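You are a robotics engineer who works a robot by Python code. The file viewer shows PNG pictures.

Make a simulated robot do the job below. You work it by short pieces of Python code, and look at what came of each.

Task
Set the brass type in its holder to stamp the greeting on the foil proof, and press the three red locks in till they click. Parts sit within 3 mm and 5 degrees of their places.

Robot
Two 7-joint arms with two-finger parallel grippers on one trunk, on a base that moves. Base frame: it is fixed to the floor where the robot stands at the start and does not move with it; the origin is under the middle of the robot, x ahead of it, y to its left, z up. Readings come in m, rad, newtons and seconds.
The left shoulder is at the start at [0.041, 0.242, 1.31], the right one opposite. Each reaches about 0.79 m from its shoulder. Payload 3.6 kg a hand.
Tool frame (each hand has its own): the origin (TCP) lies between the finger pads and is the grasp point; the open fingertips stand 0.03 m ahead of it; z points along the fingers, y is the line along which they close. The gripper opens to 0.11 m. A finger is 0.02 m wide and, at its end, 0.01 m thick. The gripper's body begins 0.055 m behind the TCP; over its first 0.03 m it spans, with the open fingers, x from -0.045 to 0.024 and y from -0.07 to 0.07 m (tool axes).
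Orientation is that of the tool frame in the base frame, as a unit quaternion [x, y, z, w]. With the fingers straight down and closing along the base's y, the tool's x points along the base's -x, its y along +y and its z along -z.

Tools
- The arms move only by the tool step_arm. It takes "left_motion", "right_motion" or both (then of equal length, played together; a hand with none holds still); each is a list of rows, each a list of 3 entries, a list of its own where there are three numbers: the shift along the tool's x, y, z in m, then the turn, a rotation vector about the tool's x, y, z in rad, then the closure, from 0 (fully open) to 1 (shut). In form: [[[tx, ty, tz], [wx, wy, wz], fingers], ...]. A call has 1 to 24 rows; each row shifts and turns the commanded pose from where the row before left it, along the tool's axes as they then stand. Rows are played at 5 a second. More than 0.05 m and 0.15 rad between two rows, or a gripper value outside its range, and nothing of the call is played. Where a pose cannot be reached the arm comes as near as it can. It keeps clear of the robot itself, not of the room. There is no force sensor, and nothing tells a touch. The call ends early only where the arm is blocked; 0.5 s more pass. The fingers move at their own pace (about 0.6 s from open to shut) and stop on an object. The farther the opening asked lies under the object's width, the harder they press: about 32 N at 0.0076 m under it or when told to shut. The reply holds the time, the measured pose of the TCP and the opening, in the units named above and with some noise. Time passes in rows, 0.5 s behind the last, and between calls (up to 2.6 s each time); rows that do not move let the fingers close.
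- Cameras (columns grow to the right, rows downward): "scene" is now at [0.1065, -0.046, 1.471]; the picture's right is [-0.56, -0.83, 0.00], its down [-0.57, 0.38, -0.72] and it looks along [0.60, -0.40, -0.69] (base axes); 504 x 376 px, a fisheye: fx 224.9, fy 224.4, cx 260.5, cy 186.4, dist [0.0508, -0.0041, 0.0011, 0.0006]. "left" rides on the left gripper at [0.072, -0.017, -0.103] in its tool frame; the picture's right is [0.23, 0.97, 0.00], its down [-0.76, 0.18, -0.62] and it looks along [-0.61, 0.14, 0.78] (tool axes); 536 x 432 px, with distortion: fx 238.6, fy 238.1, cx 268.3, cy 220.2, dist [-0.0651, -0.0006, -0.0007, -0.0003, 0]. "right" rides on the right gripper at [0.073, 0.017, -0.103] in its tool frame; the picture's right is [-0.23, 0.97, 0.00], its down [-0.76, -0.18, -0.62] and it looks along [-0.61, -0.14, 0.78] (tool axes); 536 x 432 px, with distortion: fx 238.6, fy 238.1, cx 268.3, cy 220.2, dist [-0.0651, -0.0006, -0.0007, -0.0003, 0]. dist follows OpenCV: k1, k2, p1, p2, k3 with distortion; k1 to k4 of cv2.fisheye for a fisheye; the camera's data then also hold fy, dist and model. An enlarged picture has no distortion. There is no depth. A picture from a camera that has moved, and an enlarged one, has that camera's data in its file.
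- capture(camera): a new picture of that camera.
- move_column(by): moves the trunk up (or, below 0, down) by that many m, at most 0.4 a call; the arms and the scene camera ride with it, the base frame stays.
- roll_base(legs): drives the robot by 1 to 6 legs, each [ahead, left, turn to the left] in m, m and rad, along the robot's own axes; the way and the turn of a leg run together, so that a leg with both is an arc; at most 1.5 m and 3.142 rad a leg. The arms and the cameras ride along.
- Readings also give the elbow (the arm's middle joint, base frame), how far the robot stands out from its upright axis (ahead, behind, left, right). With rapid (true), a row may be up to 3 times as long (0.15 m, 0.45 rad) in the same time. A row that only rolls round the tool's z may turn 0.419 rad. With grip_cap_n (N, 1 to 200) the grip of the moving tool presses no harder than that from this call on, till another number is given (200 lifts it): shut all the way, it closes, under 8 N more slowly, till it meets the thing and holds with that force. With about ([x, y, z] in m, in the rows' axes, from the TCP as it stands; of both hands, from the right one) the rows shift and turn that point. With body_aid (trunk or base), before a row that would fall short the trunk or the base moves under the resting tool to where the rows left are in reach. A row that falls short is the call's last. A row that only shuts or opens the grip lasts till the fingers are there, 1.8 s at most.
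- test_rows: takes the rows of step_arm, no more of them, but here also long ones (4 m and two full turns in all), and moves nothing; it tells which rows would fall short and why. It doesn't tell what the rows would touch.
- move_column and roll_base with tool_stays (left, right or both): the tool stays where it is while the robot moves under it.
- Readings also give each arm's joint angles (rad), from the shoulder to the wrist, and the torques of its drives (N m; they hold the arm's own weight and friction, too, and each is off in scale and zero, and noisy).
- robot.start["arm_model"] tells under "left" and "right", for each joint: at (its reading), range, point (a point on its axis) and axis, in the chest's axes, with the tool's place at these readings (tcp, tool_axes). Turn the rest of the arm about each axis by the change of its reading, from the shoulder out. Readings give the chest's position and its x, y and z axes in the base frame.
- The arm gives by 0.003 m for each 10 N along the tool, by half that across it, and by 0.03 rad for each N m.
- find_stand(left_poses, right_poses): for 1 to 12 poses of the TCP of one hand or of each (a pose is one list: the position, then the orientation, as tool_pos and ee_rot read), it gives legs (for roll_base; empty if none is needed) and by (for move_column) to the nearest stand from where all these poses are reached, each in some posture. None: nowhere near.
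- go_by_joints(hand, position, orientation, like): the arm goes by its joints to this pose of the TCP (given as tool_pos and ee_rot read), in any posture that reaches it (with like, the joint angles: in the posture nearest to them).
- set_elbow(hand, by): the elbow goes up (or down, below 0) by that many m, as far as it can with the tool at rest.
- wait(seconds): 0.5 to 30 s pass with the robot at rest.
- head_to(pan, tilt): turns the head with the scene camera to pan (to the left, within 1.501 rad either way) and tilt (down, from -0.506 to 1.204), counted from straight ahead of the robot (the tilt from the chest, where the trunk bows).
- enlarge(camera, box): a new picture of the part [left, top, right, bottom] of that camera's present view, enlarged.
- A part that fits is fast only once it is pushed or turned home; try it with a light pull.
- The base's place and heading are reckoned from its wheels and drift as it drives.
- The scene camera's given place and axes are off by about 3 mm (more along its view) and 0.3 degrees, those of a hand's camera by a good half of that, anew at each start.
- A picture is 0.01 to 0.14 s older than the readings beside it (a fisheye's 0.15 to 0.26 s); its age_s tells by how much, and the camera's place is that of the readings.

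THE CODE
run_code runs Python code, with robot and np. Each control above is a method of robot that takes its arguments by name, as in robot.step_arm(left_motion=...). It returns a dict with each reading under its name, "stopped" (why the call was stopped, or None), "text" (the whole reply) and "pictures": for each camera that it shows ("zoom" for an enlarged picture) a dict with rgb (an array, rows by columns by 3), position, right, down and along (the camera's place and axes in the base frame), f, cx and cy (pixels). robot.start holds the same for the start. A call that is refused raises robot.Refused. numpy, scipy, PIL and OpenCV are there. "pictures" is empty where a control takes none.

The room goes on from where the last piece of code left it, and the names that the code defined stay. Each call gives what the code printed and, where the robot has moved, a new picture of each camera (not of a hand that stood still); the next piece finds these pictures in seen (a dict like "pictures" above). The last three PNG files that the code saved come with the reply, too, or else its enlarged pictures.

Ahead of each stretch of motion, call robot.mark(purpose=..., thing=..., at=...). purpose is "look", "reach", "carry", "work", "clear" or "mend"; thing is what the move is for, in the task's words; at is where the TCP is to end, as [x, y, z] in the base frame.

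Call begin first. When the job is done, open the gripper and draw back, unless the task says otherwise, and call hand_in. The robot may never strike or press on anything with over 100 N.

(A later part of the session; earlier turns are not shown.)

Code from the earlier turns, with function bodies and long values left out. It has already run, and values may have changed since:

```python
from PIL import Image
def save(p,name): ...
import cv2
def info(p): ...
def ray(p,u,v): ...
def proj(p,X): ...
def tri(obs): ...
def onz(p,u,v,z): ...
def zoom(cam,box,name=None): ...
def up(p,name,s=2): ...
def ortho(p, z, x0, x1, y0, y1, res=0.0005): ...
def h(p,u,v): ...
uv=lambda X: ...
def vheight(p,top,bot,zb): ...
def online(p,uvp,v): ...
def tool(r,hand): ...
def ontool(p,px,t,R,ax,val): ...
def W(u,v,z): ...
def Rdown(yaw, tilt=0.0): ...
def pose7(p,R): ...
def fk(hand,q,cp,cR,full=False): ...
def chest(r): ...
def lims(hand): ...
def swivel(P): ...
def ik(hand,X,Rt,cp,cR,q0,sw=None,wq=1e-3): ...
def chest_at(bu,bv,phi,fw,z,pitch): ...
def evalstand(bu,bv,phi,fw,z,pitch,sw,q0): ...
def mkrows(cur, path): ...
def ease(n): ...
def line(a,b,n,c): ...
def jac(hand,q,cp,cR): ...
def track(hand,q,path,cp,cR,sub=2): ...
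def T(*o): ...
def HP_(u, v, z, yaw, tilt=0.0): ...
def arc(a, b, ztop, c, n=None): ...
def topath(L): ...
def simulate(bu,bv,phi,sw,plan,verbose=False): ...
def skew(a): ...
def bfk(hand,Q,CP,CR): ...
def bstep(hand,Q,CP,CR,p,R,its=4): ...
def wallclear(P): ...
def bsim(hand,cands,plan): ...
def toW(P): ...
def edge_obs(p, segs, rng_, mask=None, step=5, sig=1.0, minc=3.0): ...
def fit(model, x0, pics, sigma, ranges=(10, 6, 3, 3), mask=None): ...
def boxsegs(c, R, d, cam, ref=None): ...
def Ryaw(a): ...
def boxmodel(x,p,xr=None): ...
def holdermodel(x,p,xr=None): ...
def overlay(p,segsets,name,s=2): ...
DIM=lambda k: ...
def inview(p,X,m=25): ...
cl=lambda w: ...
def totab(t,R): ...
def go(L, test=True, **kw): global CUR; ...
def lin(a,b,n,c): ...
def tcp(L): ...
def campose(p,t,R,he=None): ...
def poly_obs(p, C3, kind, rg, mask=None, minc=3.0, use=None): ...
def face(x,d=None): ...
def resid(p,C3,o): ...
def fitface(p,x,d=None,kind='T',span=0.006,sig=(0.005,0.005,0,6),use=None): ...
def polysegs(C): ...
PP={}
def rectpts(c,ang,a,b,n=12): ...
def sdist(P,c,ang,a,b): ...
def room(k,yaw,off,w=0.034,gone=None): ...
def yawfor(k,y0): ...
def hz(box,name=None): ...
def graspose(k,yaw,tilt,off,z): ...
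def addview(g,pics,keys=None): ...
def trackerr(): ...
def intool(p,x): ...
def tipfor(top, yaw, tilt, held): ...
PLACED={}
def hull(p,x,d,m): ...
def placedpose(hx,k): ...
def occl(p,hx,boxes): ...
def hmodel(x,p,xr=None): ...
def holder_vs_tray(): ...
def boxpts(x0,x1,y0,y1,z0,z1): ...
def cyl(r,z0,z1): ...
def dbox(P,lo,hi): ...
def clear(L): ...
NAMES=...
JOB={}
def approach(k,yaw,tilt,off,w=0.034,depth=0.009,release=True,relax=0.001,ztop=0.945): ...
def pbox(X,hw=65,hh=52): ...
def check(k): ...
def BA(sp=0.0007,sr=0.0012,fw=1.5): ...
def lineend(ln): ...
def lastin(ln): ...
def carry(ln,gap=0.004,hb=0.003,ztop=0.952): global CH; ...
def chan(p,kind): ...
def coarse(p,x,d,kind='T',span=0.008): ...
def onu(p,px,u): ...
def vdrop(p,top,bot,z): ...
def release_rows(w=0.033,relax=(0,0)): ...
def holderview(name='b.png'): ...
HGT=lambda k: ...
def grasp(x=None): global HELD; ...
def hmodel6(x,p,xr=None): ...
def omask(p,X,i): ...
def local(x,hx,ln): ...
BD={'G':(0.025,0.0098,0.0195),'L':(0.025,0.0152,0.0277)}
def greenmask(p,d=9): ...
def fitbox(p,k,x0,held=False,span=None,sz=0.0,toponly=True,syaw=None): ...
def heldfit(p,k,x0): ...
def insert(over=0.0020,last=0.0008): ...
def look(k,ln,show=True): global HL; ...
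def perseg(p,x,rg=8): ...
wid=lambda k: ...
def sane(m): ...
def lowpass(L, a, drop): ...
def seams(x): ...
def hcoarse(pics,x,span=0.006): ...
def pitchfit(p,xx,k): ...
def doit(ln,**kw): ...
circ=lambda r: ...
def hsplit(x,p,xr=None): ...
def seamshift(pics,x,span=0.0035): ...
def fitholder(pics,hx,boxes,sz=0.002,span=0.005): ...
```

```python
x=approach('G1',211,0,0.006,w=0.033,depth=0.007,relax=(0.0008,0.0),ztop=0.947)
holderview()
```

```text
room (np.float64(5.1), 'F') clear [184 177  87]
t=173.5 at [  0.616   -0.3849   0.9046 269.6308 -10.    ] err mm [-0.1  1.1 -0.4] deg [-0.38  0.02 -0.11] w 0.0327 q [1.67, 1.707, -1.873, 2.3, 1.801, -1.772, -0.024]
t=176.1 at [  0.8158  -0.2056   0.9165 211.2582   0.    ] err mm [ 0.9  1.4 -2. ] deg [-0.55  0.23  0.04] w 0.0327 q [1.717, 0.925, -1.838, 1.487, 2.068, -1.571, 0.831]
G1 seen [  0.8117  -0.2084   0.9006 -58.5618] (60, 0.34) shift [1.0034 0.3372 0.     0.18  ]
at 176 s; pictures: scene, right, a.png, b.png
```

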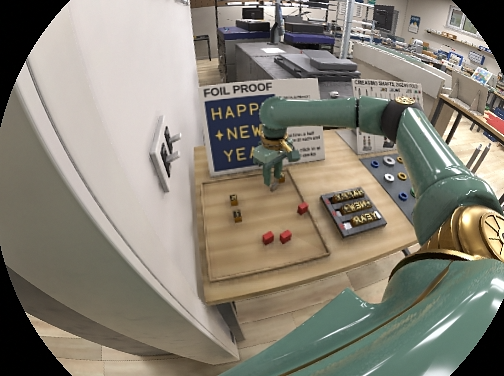

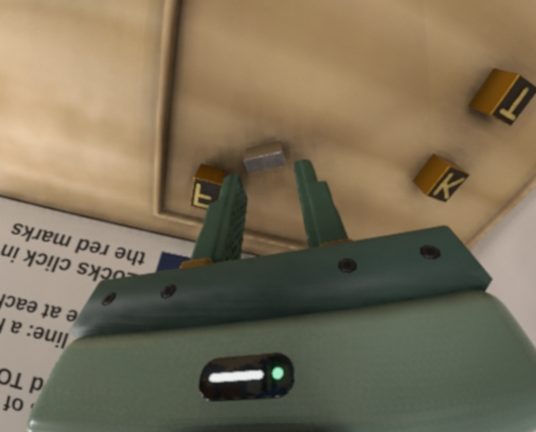

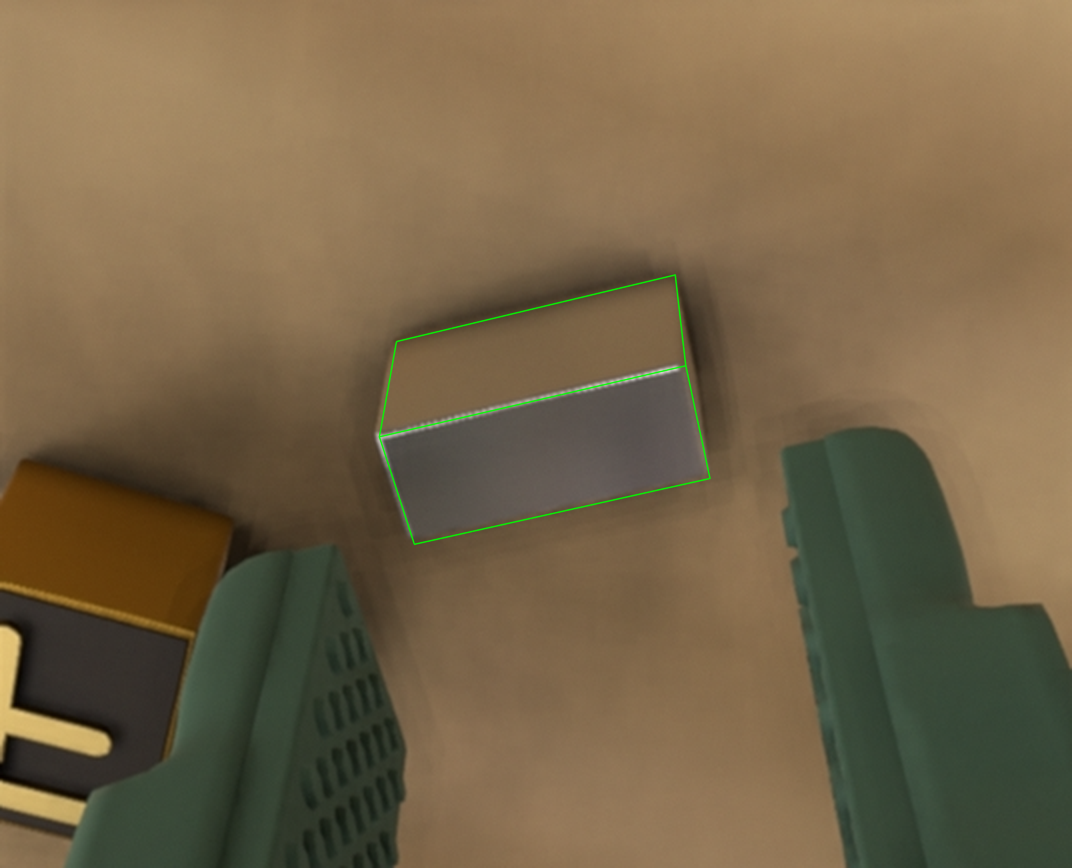

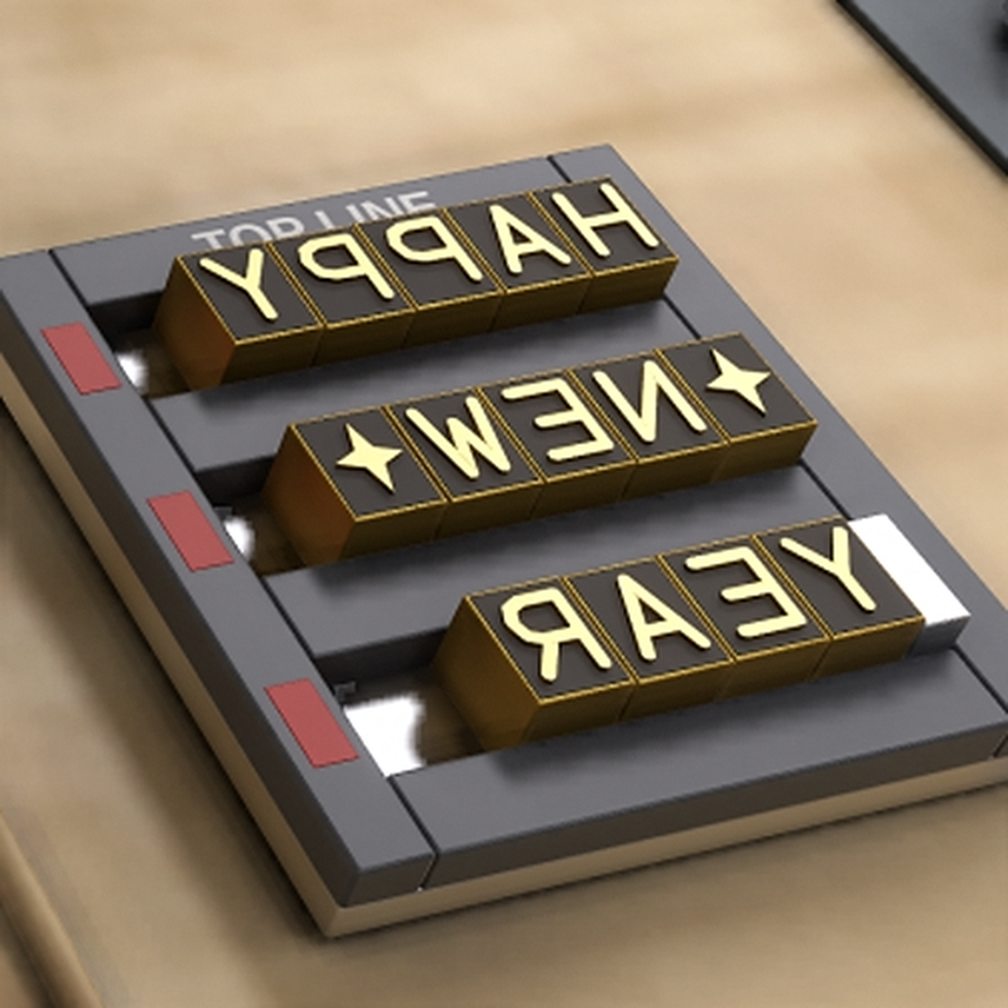

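```python
p=hz(pbox(W(*PP['F'][:3])))
xf,o,e=fitface(p,PP['F'],span=0.005); print(xf,PP['F'],e)
PPs=dict(PP); PP['F']=xf; PP['G1']=JOB['x']
rm=room('G1',yawfor('G1',211),0.006,0.033); print(rm)
overlay(p,[(polysegs(face(xf)),(0,255,0))],'a.png',1)
if rm[0][0]>3:
    print(grasp())
```

```text
[ 0.8471 -0.2414  0.9037 -0.1016] [ 0.8468 -0.2413  0.9037  0.182 ] (30, 0.03, 44)
[(np.float64(5.1), 'F'), (np.float64(48.0), 'F')]
t=177.7 at [  0.8164  -0.206    0.8946 211.4382   0.    ] err mm [ 0.9  0.3 -0.4] deg [-0.15  0.15 -0.21] w 0.0246 q [1.669, 0.913, -1.833, 1.459, 2.03, -1.524, 0.792]
held [ 6.3225  0.0876 23.5533] (38, 0.19) z by size 0.9006
True
at 178 s; pictures: scene, right, a.png, c.png
```

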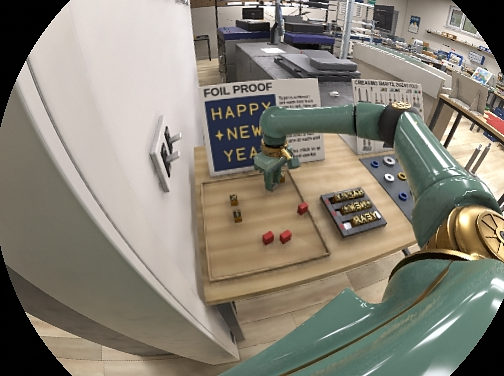

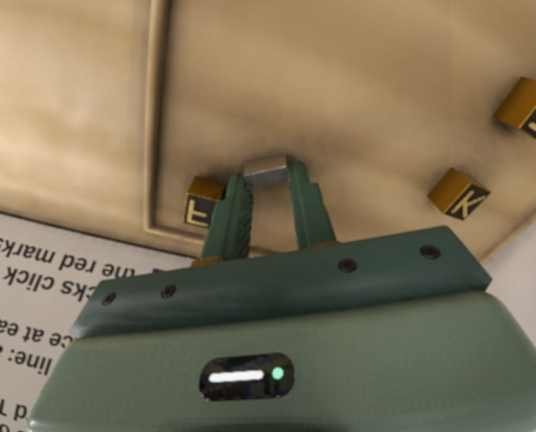

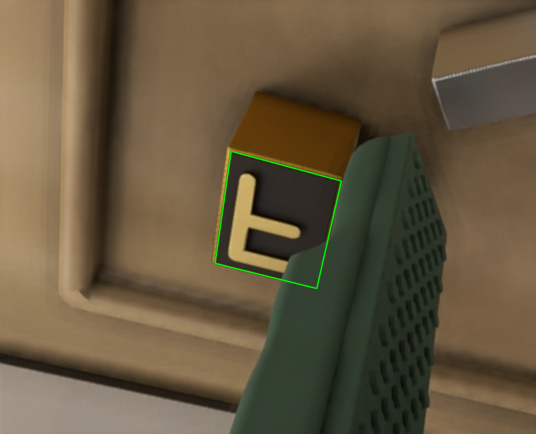

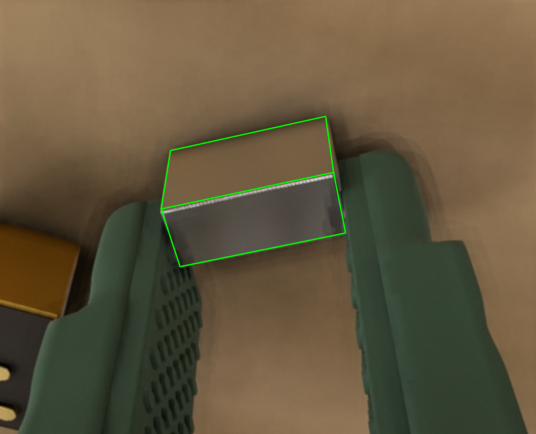

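```python
m=carry(2,gap=0.005,hb=0.004,ztop=0.955); print(sane(m))
```

```text
t=180.5 at [  0.6157  -0.3592   0.9176 270.       0.    ] err mm [-1.   2.1 -0.4] deg [-0.52  0.41  0.03] w 0.0246 q [1.763, 1.766, -1.902, 2.306, 1.878, -1.649, -0.162]
piece as gripped slip [-0.  0. -0.] holder [ 0.6605 -0.4047  0.8991  0.0291] (233, 0.15, np.float64(0.0), 242)
  before it: R across -0.06 along 79.93 (noted 80.20) yaw -0.0 (40, 0.28, 45)
  across 0.09 along 99.70 (aim 95.20) bottom above rails 5.00 yaw -0.55 torques [4.19, -0.14, 5.8, 1.32, -0.05, -0.06, 0.04]
  CH error [-0.1  0.5 -1. ]
True
at 181 s; pictures: scene, right, b.png, a.png
```

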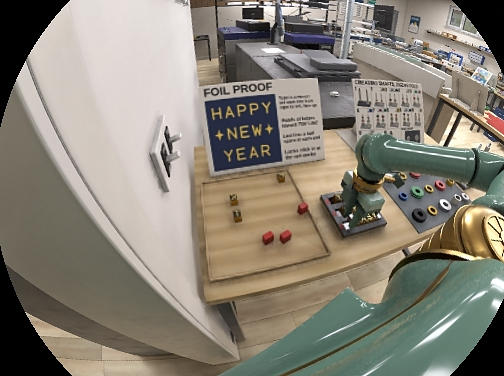

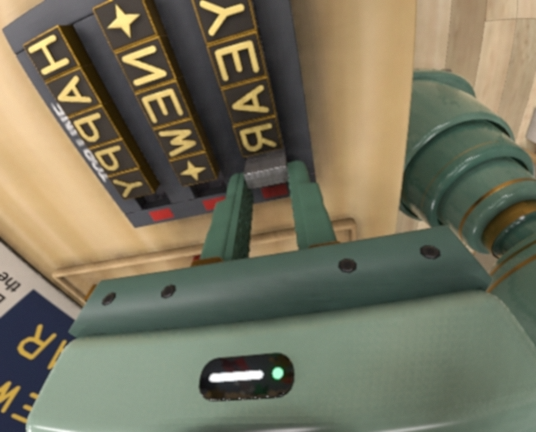

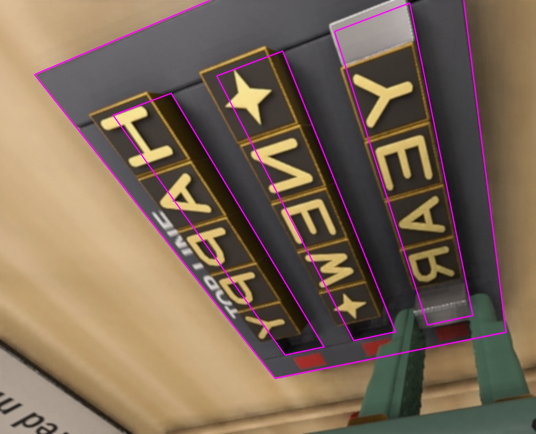

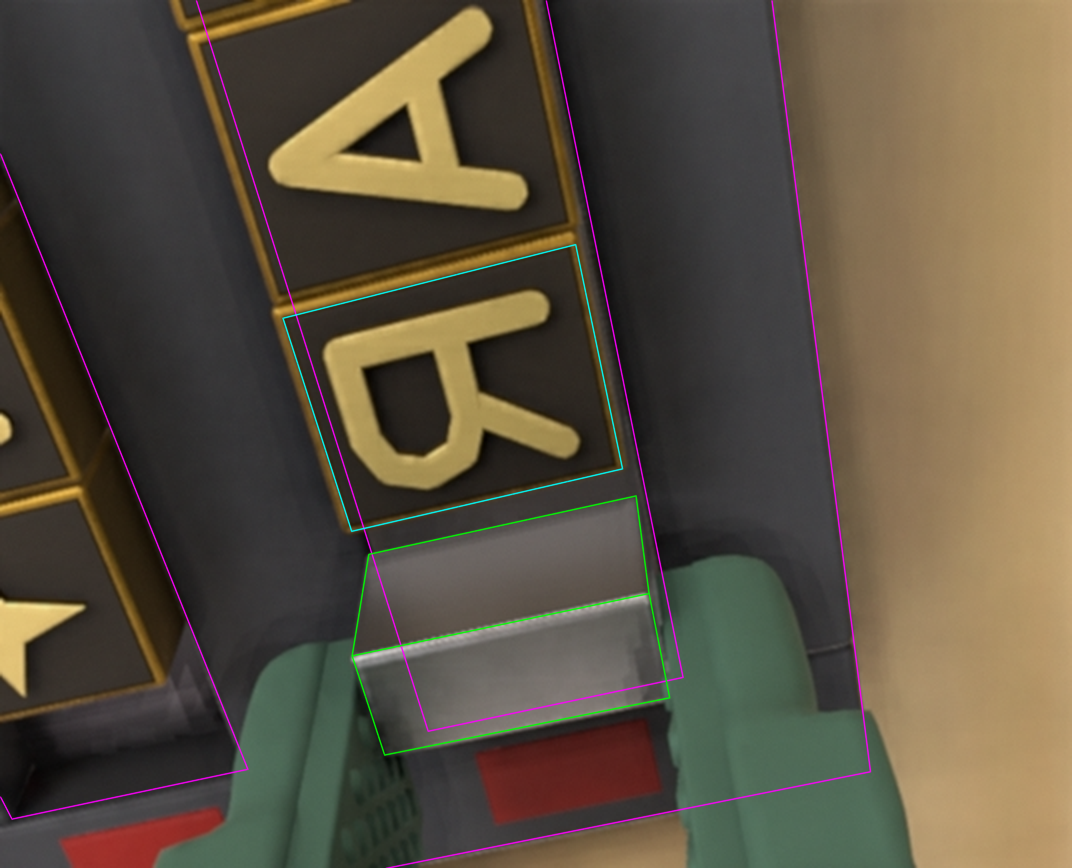

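```python
m=insert(over=0.0018,last=0.0008)
holderview('c.png')
```

```text
t=181.8 at [  0.6156  -0.3645   0.9018 270.5508   0.    ] err mm [-0.8  2.3  1.6] deg [-0.59  0.41  0.03] w 0.0246 q [1.742, 1.761, -1.934, 2.279, 1.826, -1.585, -0.211]
piece as gripped slip [ 0. -0.  0.] holder [ 0.6602 -0.4056  0.8995  0.033 ] (222, 0.27, np.float64(0.0), 272)
  before it: R across -0.21 along 79.23 (noted 80.20) yaw -0.1 (39, 0.06, 44)
  across 0.50 along 95.43 (aim 95.20) bottom above rails -9.17 yaw -0.07 torques [3.28, 0.25, 5.21, -0.28, -0.69, -0.52, -0.01]
at 182 s; pictures: scene, right, b.png, a.png, c.png
```

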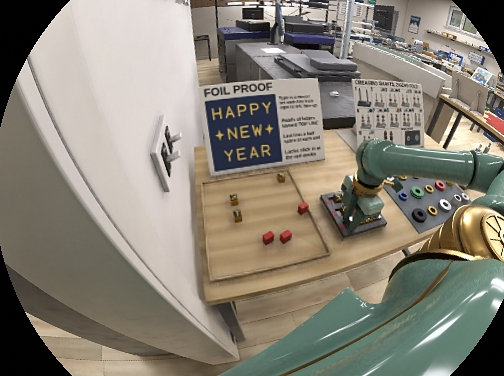

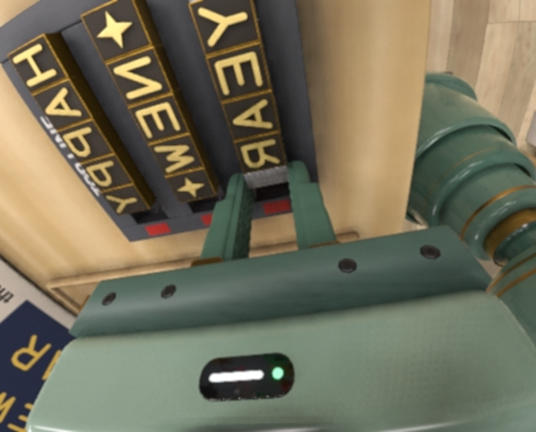

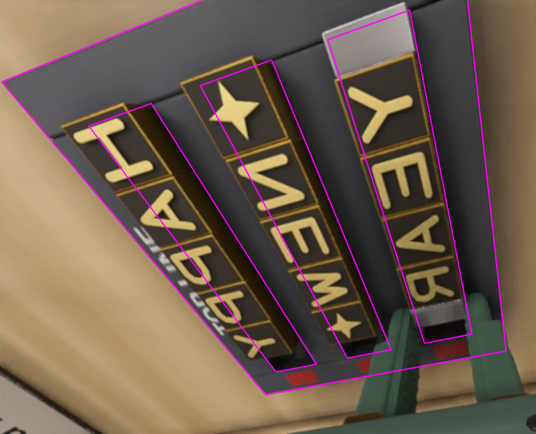

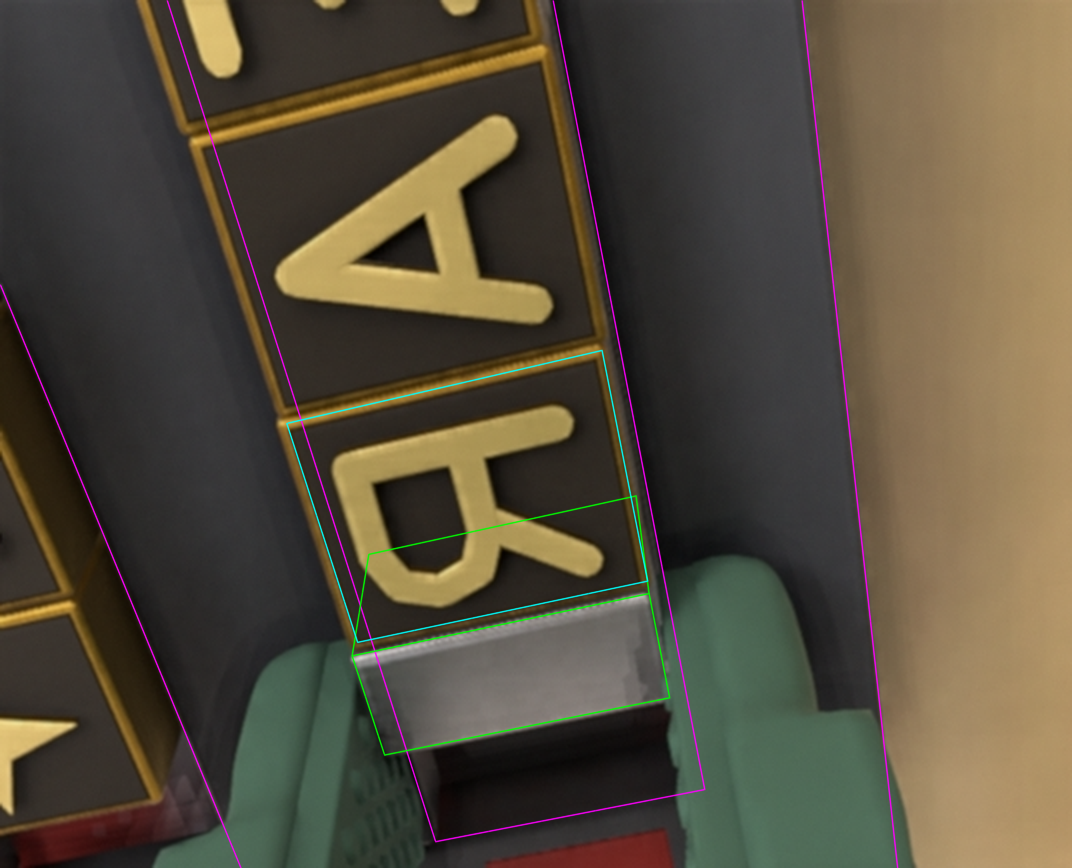

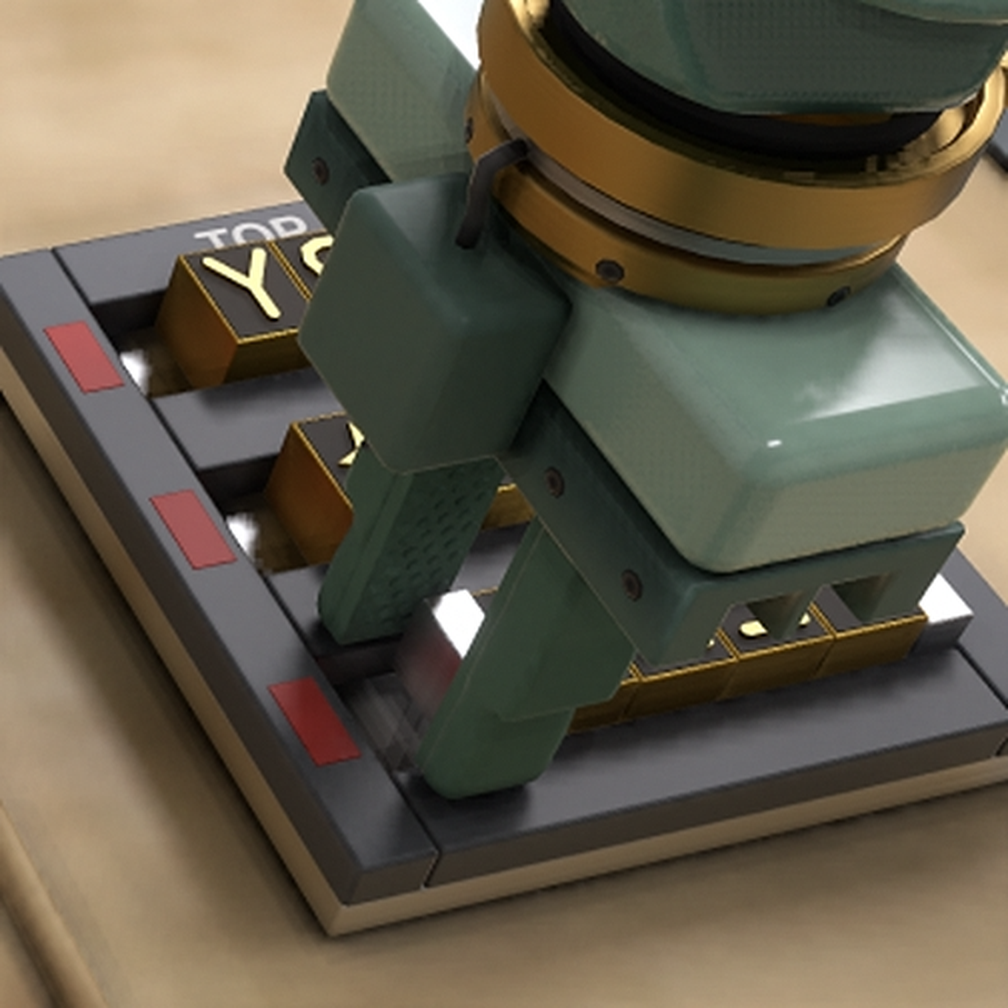

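```python
PLACED['G1']=(2,0.0952)
print(NAMES)
x=approach('L3',201,0,0.004,w=0.034,depth=0.009,relax=(0.0005,0.0005),ztop=0.945)
holderview()
```

```text
{'H': 'brass type H', 'A': 'brass type A', 'P': 'brass type P', 'Y': 'brass type Y', 'S': 'brass type star', 'N': 'brass type N', 'E': 'brass type E', 'W': 'brass type W', 'R': 'brass type R', 'G': 'half space', 'L': 'red lock'}
room (np.float64(68.1), 'L2') clear [236 211 190]
t=182.3 at [  0.6156  -0.364    0.9023 270.5508   0.    ] err mm [-1.7  2.7  0.8] deg [-0.59 -0.09 -0.07] w 0.0344 q [1.738, 1.759, -1.932, 2.283, 1.826, -1.595, -0.201]
t=185.2 at [  0.7077  -0.2595   0.9221 201.2952   0.    ] err mm [-0.5  1.1  0.4] deg [-0.51  0.34  0.02] w 0.0345 q [1.761, 1.285, -1.861, 2.018, 1.965, -1.618, 1.208]
L3 seen [  0.705   -0.2602   0.9081 -68.7061] (80, 0.28) shift [ 1.0709  0.6878  0.     -0.0013]
at 185 s; pictures: scene, right, a.png, b.png
```

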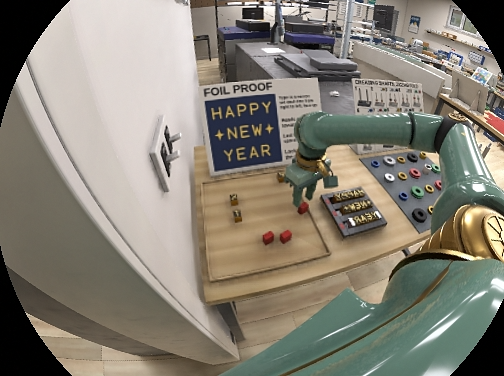

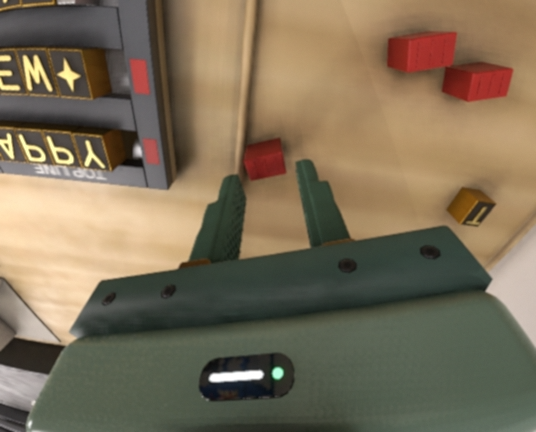

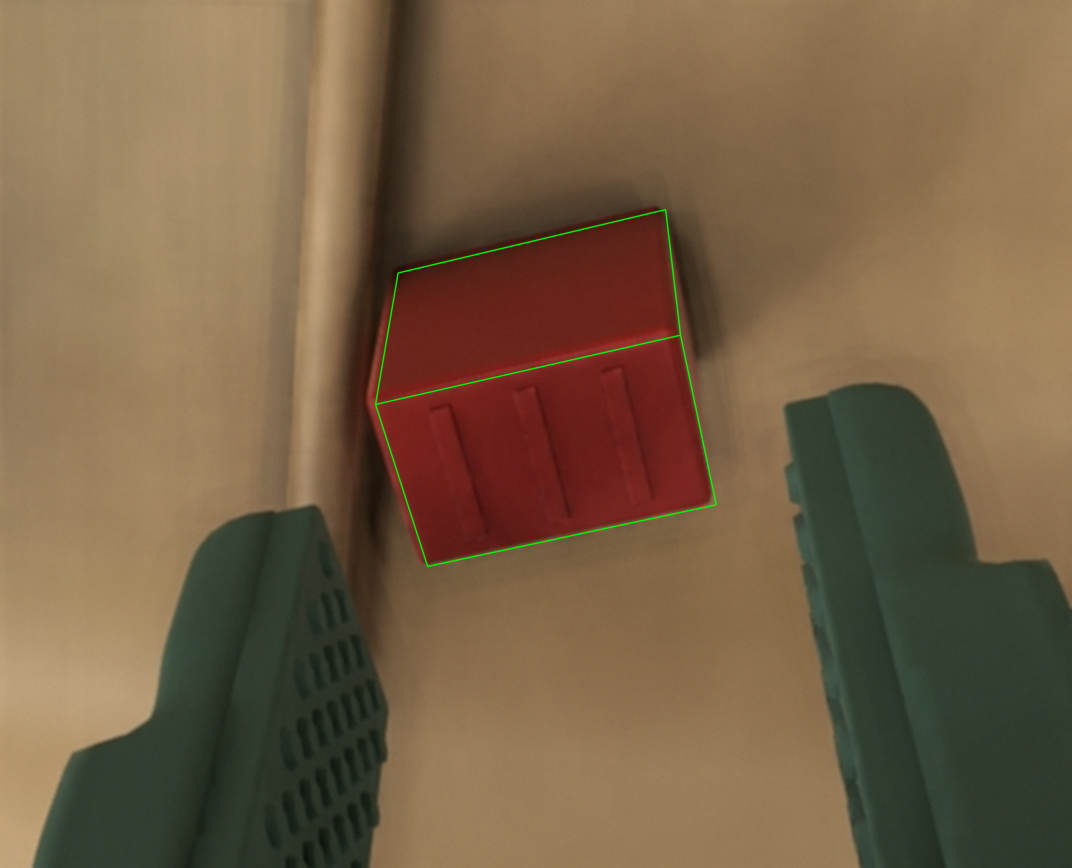

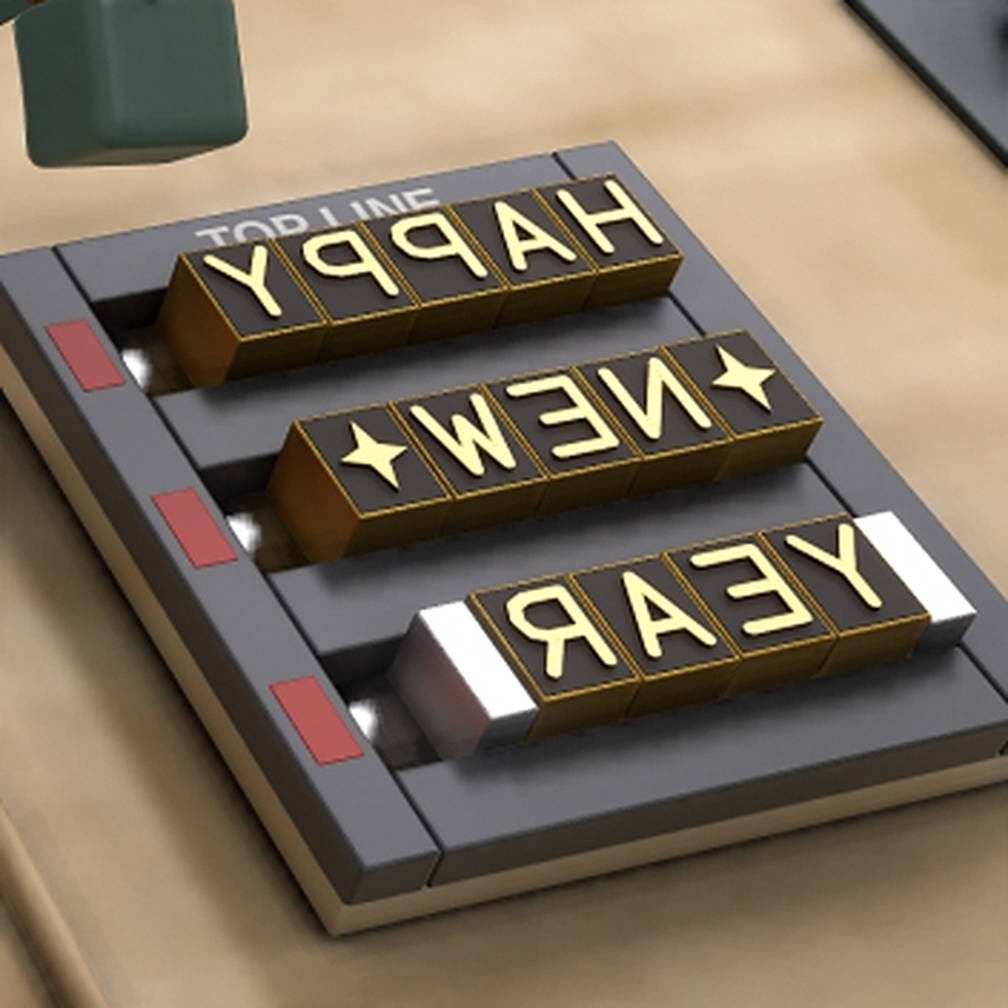

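```python
from scipy.optimize import least_squares
from scipy.spatial import ConvexHull
from skimage import measure as _m
```

```text
Traceback (most recent call last):
  File "code108", line 3, in <module>
    from skimage import measure as _m
ModuleNotFoundError: No module named 'skimage'
at 185 s; pictures: none, as the robot has not moved
```

```python
from scipy.optimize import least_squares
from scipy.spatial import ConvexHull
_sp=np.array([(np.cos(a)*np.cos(b),np.sin(a)*np.cos(b),np.sin(b)) for a in np.arange(0,6.28,np.pi/6) for b in np.linspace(-np.pi/2,np.pi/2,7)])
def lockpts(c,R,d,r=0.0009):
    # c: top centre (base), R: axes, d=(L,W,H)
    K=np.array([(sx*(d[0]/2-r),sy*(d[1]/2-r),-r if sz else -d[2]+r) for sx in(-1,1) for sy in(-1,1) for sz in(0,1)])
    return c+(K[:,None]+r*_sp[None]).reshape(-1,3)@R.T
def hulld(Q,P):
    h=ConvexHull(Q); return (P@h.equations[:,:2].T+h.equations[:,2]).max(1),Q[h.vertices]
def rededge(p,seed):
    I=p['rgb'].astype(np.float32); s=3
    f=I[...,0]-2.0*I[...,1]
    f=cv2.resize(cv2.GaussianBlur(f,(0,0),0.8),None,fx=s,fy=s,interpolation=cv2.INTER_CUBIC)
    m=(f>4).astype(np.uint8); m=cv2.morphologyEx(m,cv2.MORPH_CLOSE,np.ones((7,7)))
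    cs,_=cv2.findContours(m,cv2.RETR_EXTERNAL,cv2.CHAIN_APPROX_NONE)
    sd=tuple(float(v) for v in (seed+0.5)*s-0.5); c=max(cs,key=lambda c:cv2.pointPolygonTest(c,sd,True))
    P=(c[::6,0]+0.5)/s-0.5; g=cv2.dilate(greenmask(p),np.ones((11,11))); q=np.round(P).astype(int)
    h,w=g.shape; ok=(q[:,0]>2)&(q[:,1]>2)&(q[:,0]<w-3)&(q[:,1]<h-3); P=P[ok];q=q[ok]
    return P[g[q[:,1],q[:,0]]==0]
def silfit(p,x0,d0,sig,name='a.png'):
    P=rededge(p,proj(p,W(*x0[:3]))[0]); y0=np.r_[x0[:4],d0]; sig=np.array(sig,float); fr=sig>0
    full=lambda z:(lambda y:(y.__setitem__(fr,y0[fr]+z*sig[fr]),y)[1])(y0.copy())
    mod=lambda y:proj(p,lockpts(W(*y[:3]),Ryaw(y[3]),y[4:]))
    r=least_squares(lambda z:np.r_[hulld(mod(full(z)),P)[0]*0.5,z*0.5],np.zeros(fr.sum()),loss='soft_l1',f_scale=0.4,diff_step=None,x_scale=1.0)
    y=full(r.x); d,Hh=hulld(mod(y),P)
    im=np.array(Image.fromarray(p['rgb']).resize((p['rgb'].shape[1]*2,p['rgb'].shape[0]*2),Image.LANCZOS))
    cv2.polylines(im,[np.round(((Hh+0.5)*2-0.5)*16).astype(np.int32)],True,(0,255,0),1,cv2.LINE_AA,4)
    for q in P: cv2.circle(im,tuple(np.round((q+0.5)*2-0.5).astype(int).tolist()),1,(0,255,255),-1)
    Image.fromarray(im).save(name)
    return y,(len(P),round(float(np.sqrt(np.mean(np.minimum(d**2,9)))),2))
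p=JOB['p']
y,e=silfit(p,JOB['x'],BD['L'],[.003,.003,.003,3,0,.002,.003]); print(y*[1e3,1e3,1e3,1,1e3,1e3,1e3],e)
y,e=silfit(p,JOB['x'],BD['L'],[.003,.003,.003,3,0,0,0],'b.png'); print(y*[1e3,1e3,1e3,1,1e3,1e3,1e3],e)
# the other two locks, seen from the side
for k in ('L1','L2'):
    q=hz(pbox(W(*PP[k][:3]),50,40)); up(q,'c.png')
```

```text
[ 704.4476 -261.1931  908.8795  -68.701    25.       16.2196   26.415 ] (289, 1.23)
[ 703.5717 -261.2943  911.3045  -68.8393   25.       15.2      27.7   ] (289, 1.45)
Traceback (most recent call last):
  File "code110", line 36, in <module>
    q=hz(pbox(W(*PP[k][:3]),50,40)); up(q,'c.png')
  File "code36", line 21, in hz
    p=zoom('right',box); campose(p,*tool(ST['r'],'right')); p['tool']=tool(ST['r'],'right'); return p
  File "code4", line 4, in zoom
    r=robot.enlarge(camera=cam,box=[int(b) for b in box]); p=r['pictures']['zoom']
Refused: 540 is not a number from 0 to 536
at 185 s; pictures: a.png, b.png
```

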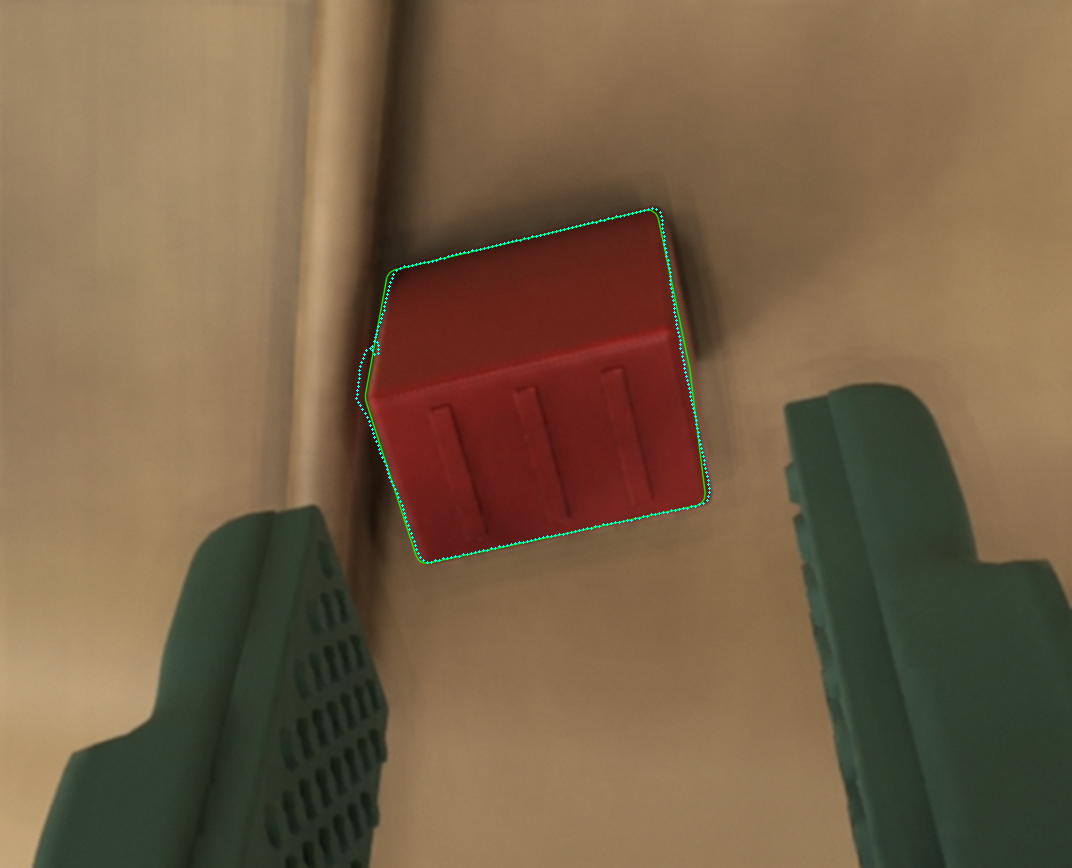

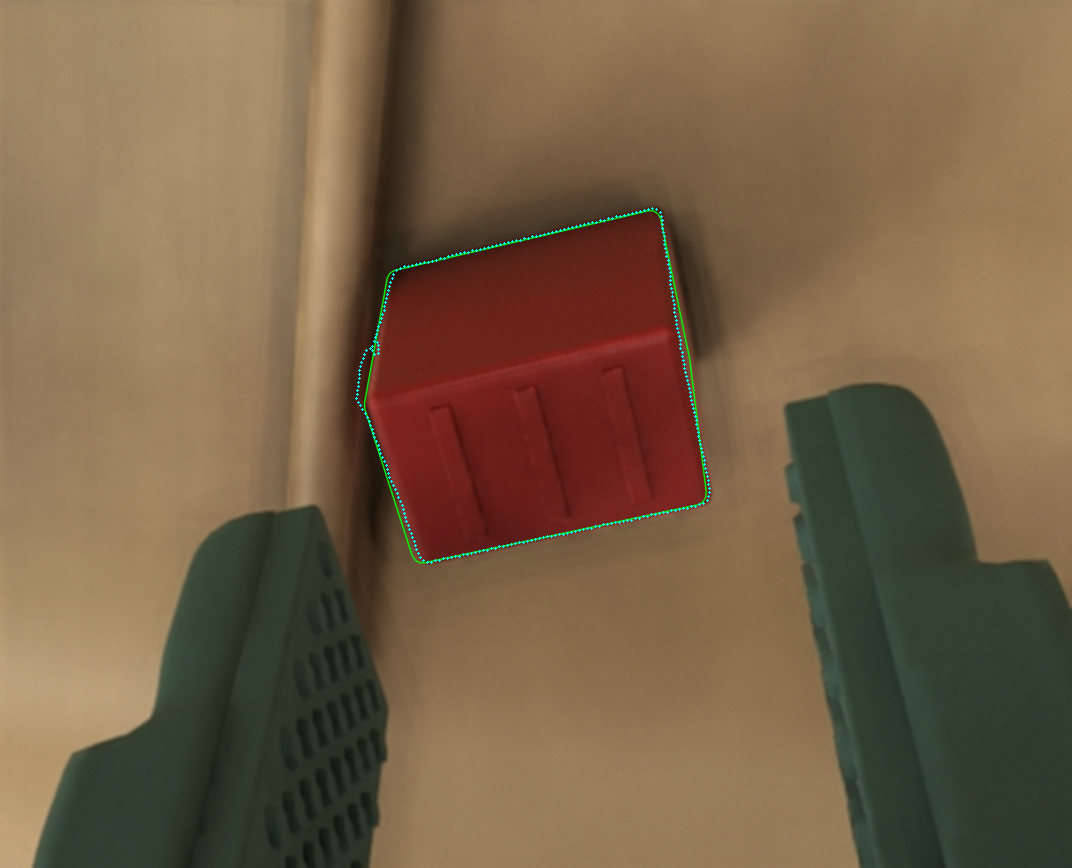

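```python
q1=hz([378,15,468,88]); q2=hz([432,45,522,118])
y1,e=silfit(q1,PP['L1'] if False else PP['L2'],BD['L'],[.003,.003,.003,3,0,.002,.003],'a.png'); print(y1*[1e3,1e3,1e3,1,1e3,1e3,1e3],e)
y2,e=silfit(q2,PP['L1'],BD['L'],[.003,.003,.003,3,0,.002,.003],'b.png'); print(y2*[1e3,1e3,1e3,1,1e3,1e3,1e3],e)
q3=zoom('scene',[255,218,299,254]); up(q3,'c.png')
```

```text
[ 626.6634 -184.9818  911.4954  -70.0166   25.       14.4035   27.3891] (510, 1.79)
[ 634.3492 -194.2103  964.5722  -74.0121   25.       10.0932    3.036 ] (560, 2.41)
at 185 s; pictures: a.png, b.png, c.png
```

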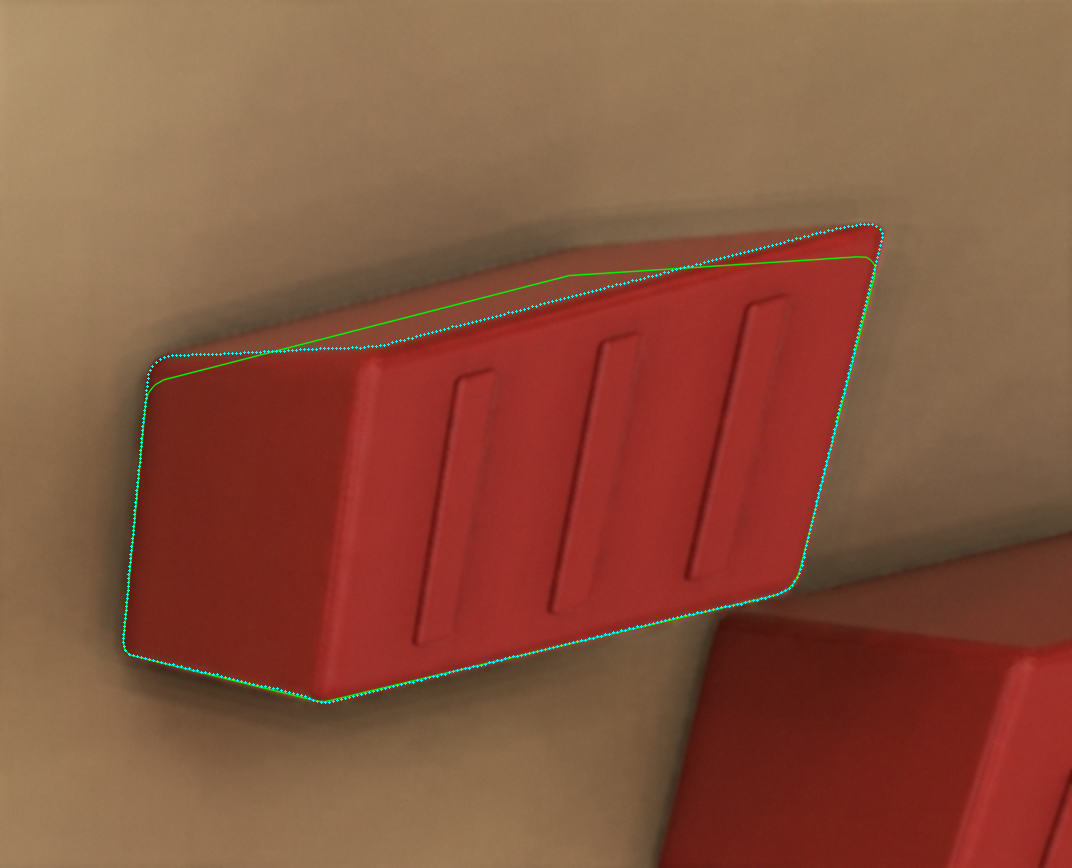

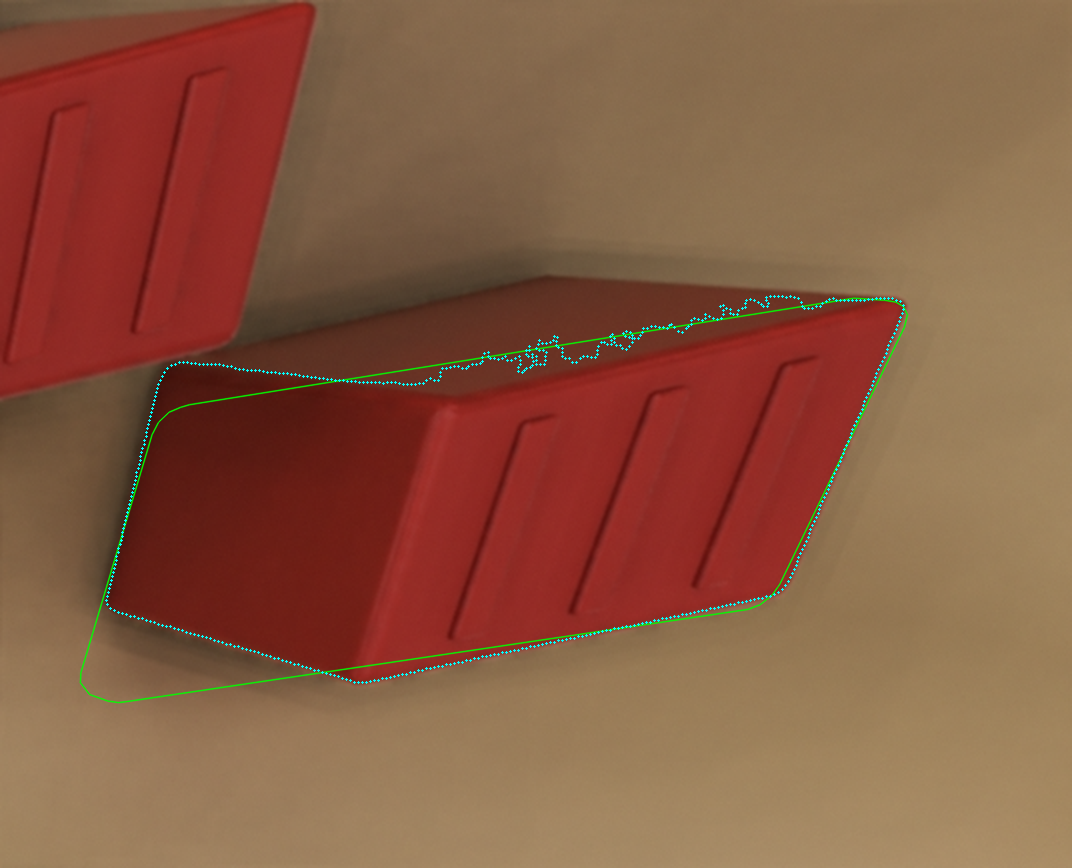

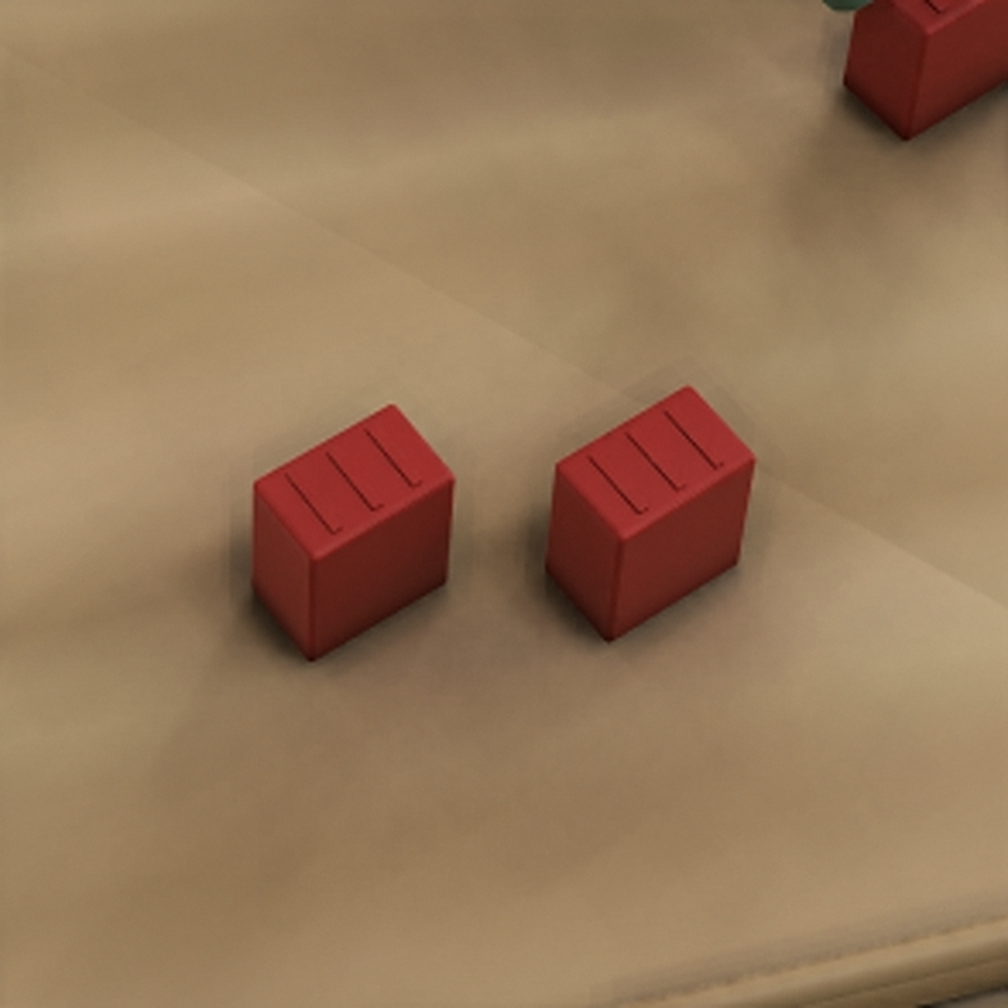

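```python
_re=rededge
def rededge(p,seed):
    P=_re(p,seed); d,_=hulld(P,P); return P[d>-1.0]
F=[1e3,1e3,1e3,1,1e3,1e3,1e3]
y1,e=silfit(q1,PP['L2'],(0.025,0.0155,0.028),[.003,.003,.003,3,0,.002,.003],'a.png'); print(y1*F,e)
y2,e=silfit(q2,PP['L1'],(0.025,0.0155,0.028),[.003,.003,.003,3,0,.002,.003],'b.png'); print(y2*F,e)
for k in ('L1','L2'):
    y,e=silfit(q3,PP[k],(0.025,0.0155,0.028),[.003,.003,0,3,.002,.002,.003],'c.png'); print(k,y*F,e)
```

```text
[ 626.0281 -184.2122  910.0383  -69.7285   25.       15.7145   28.2514] (346, 0.42)
[ 633.2673 -141.7474  910.8237  -70.1142   25.       15.5145   27.6526] (326, 0.42)
L1 [ 639.5598 -143.2068  909.3176  -70.4189   24.8385   15.3421   27.9812] (157, 0.18)
L2 [ 631.9383 -186.2639  909.6948  -70.1227   24.8294   15.4128   27.9382] (155, 0.15)
at 185 s; pictures: a.png, b.png, c.png
```

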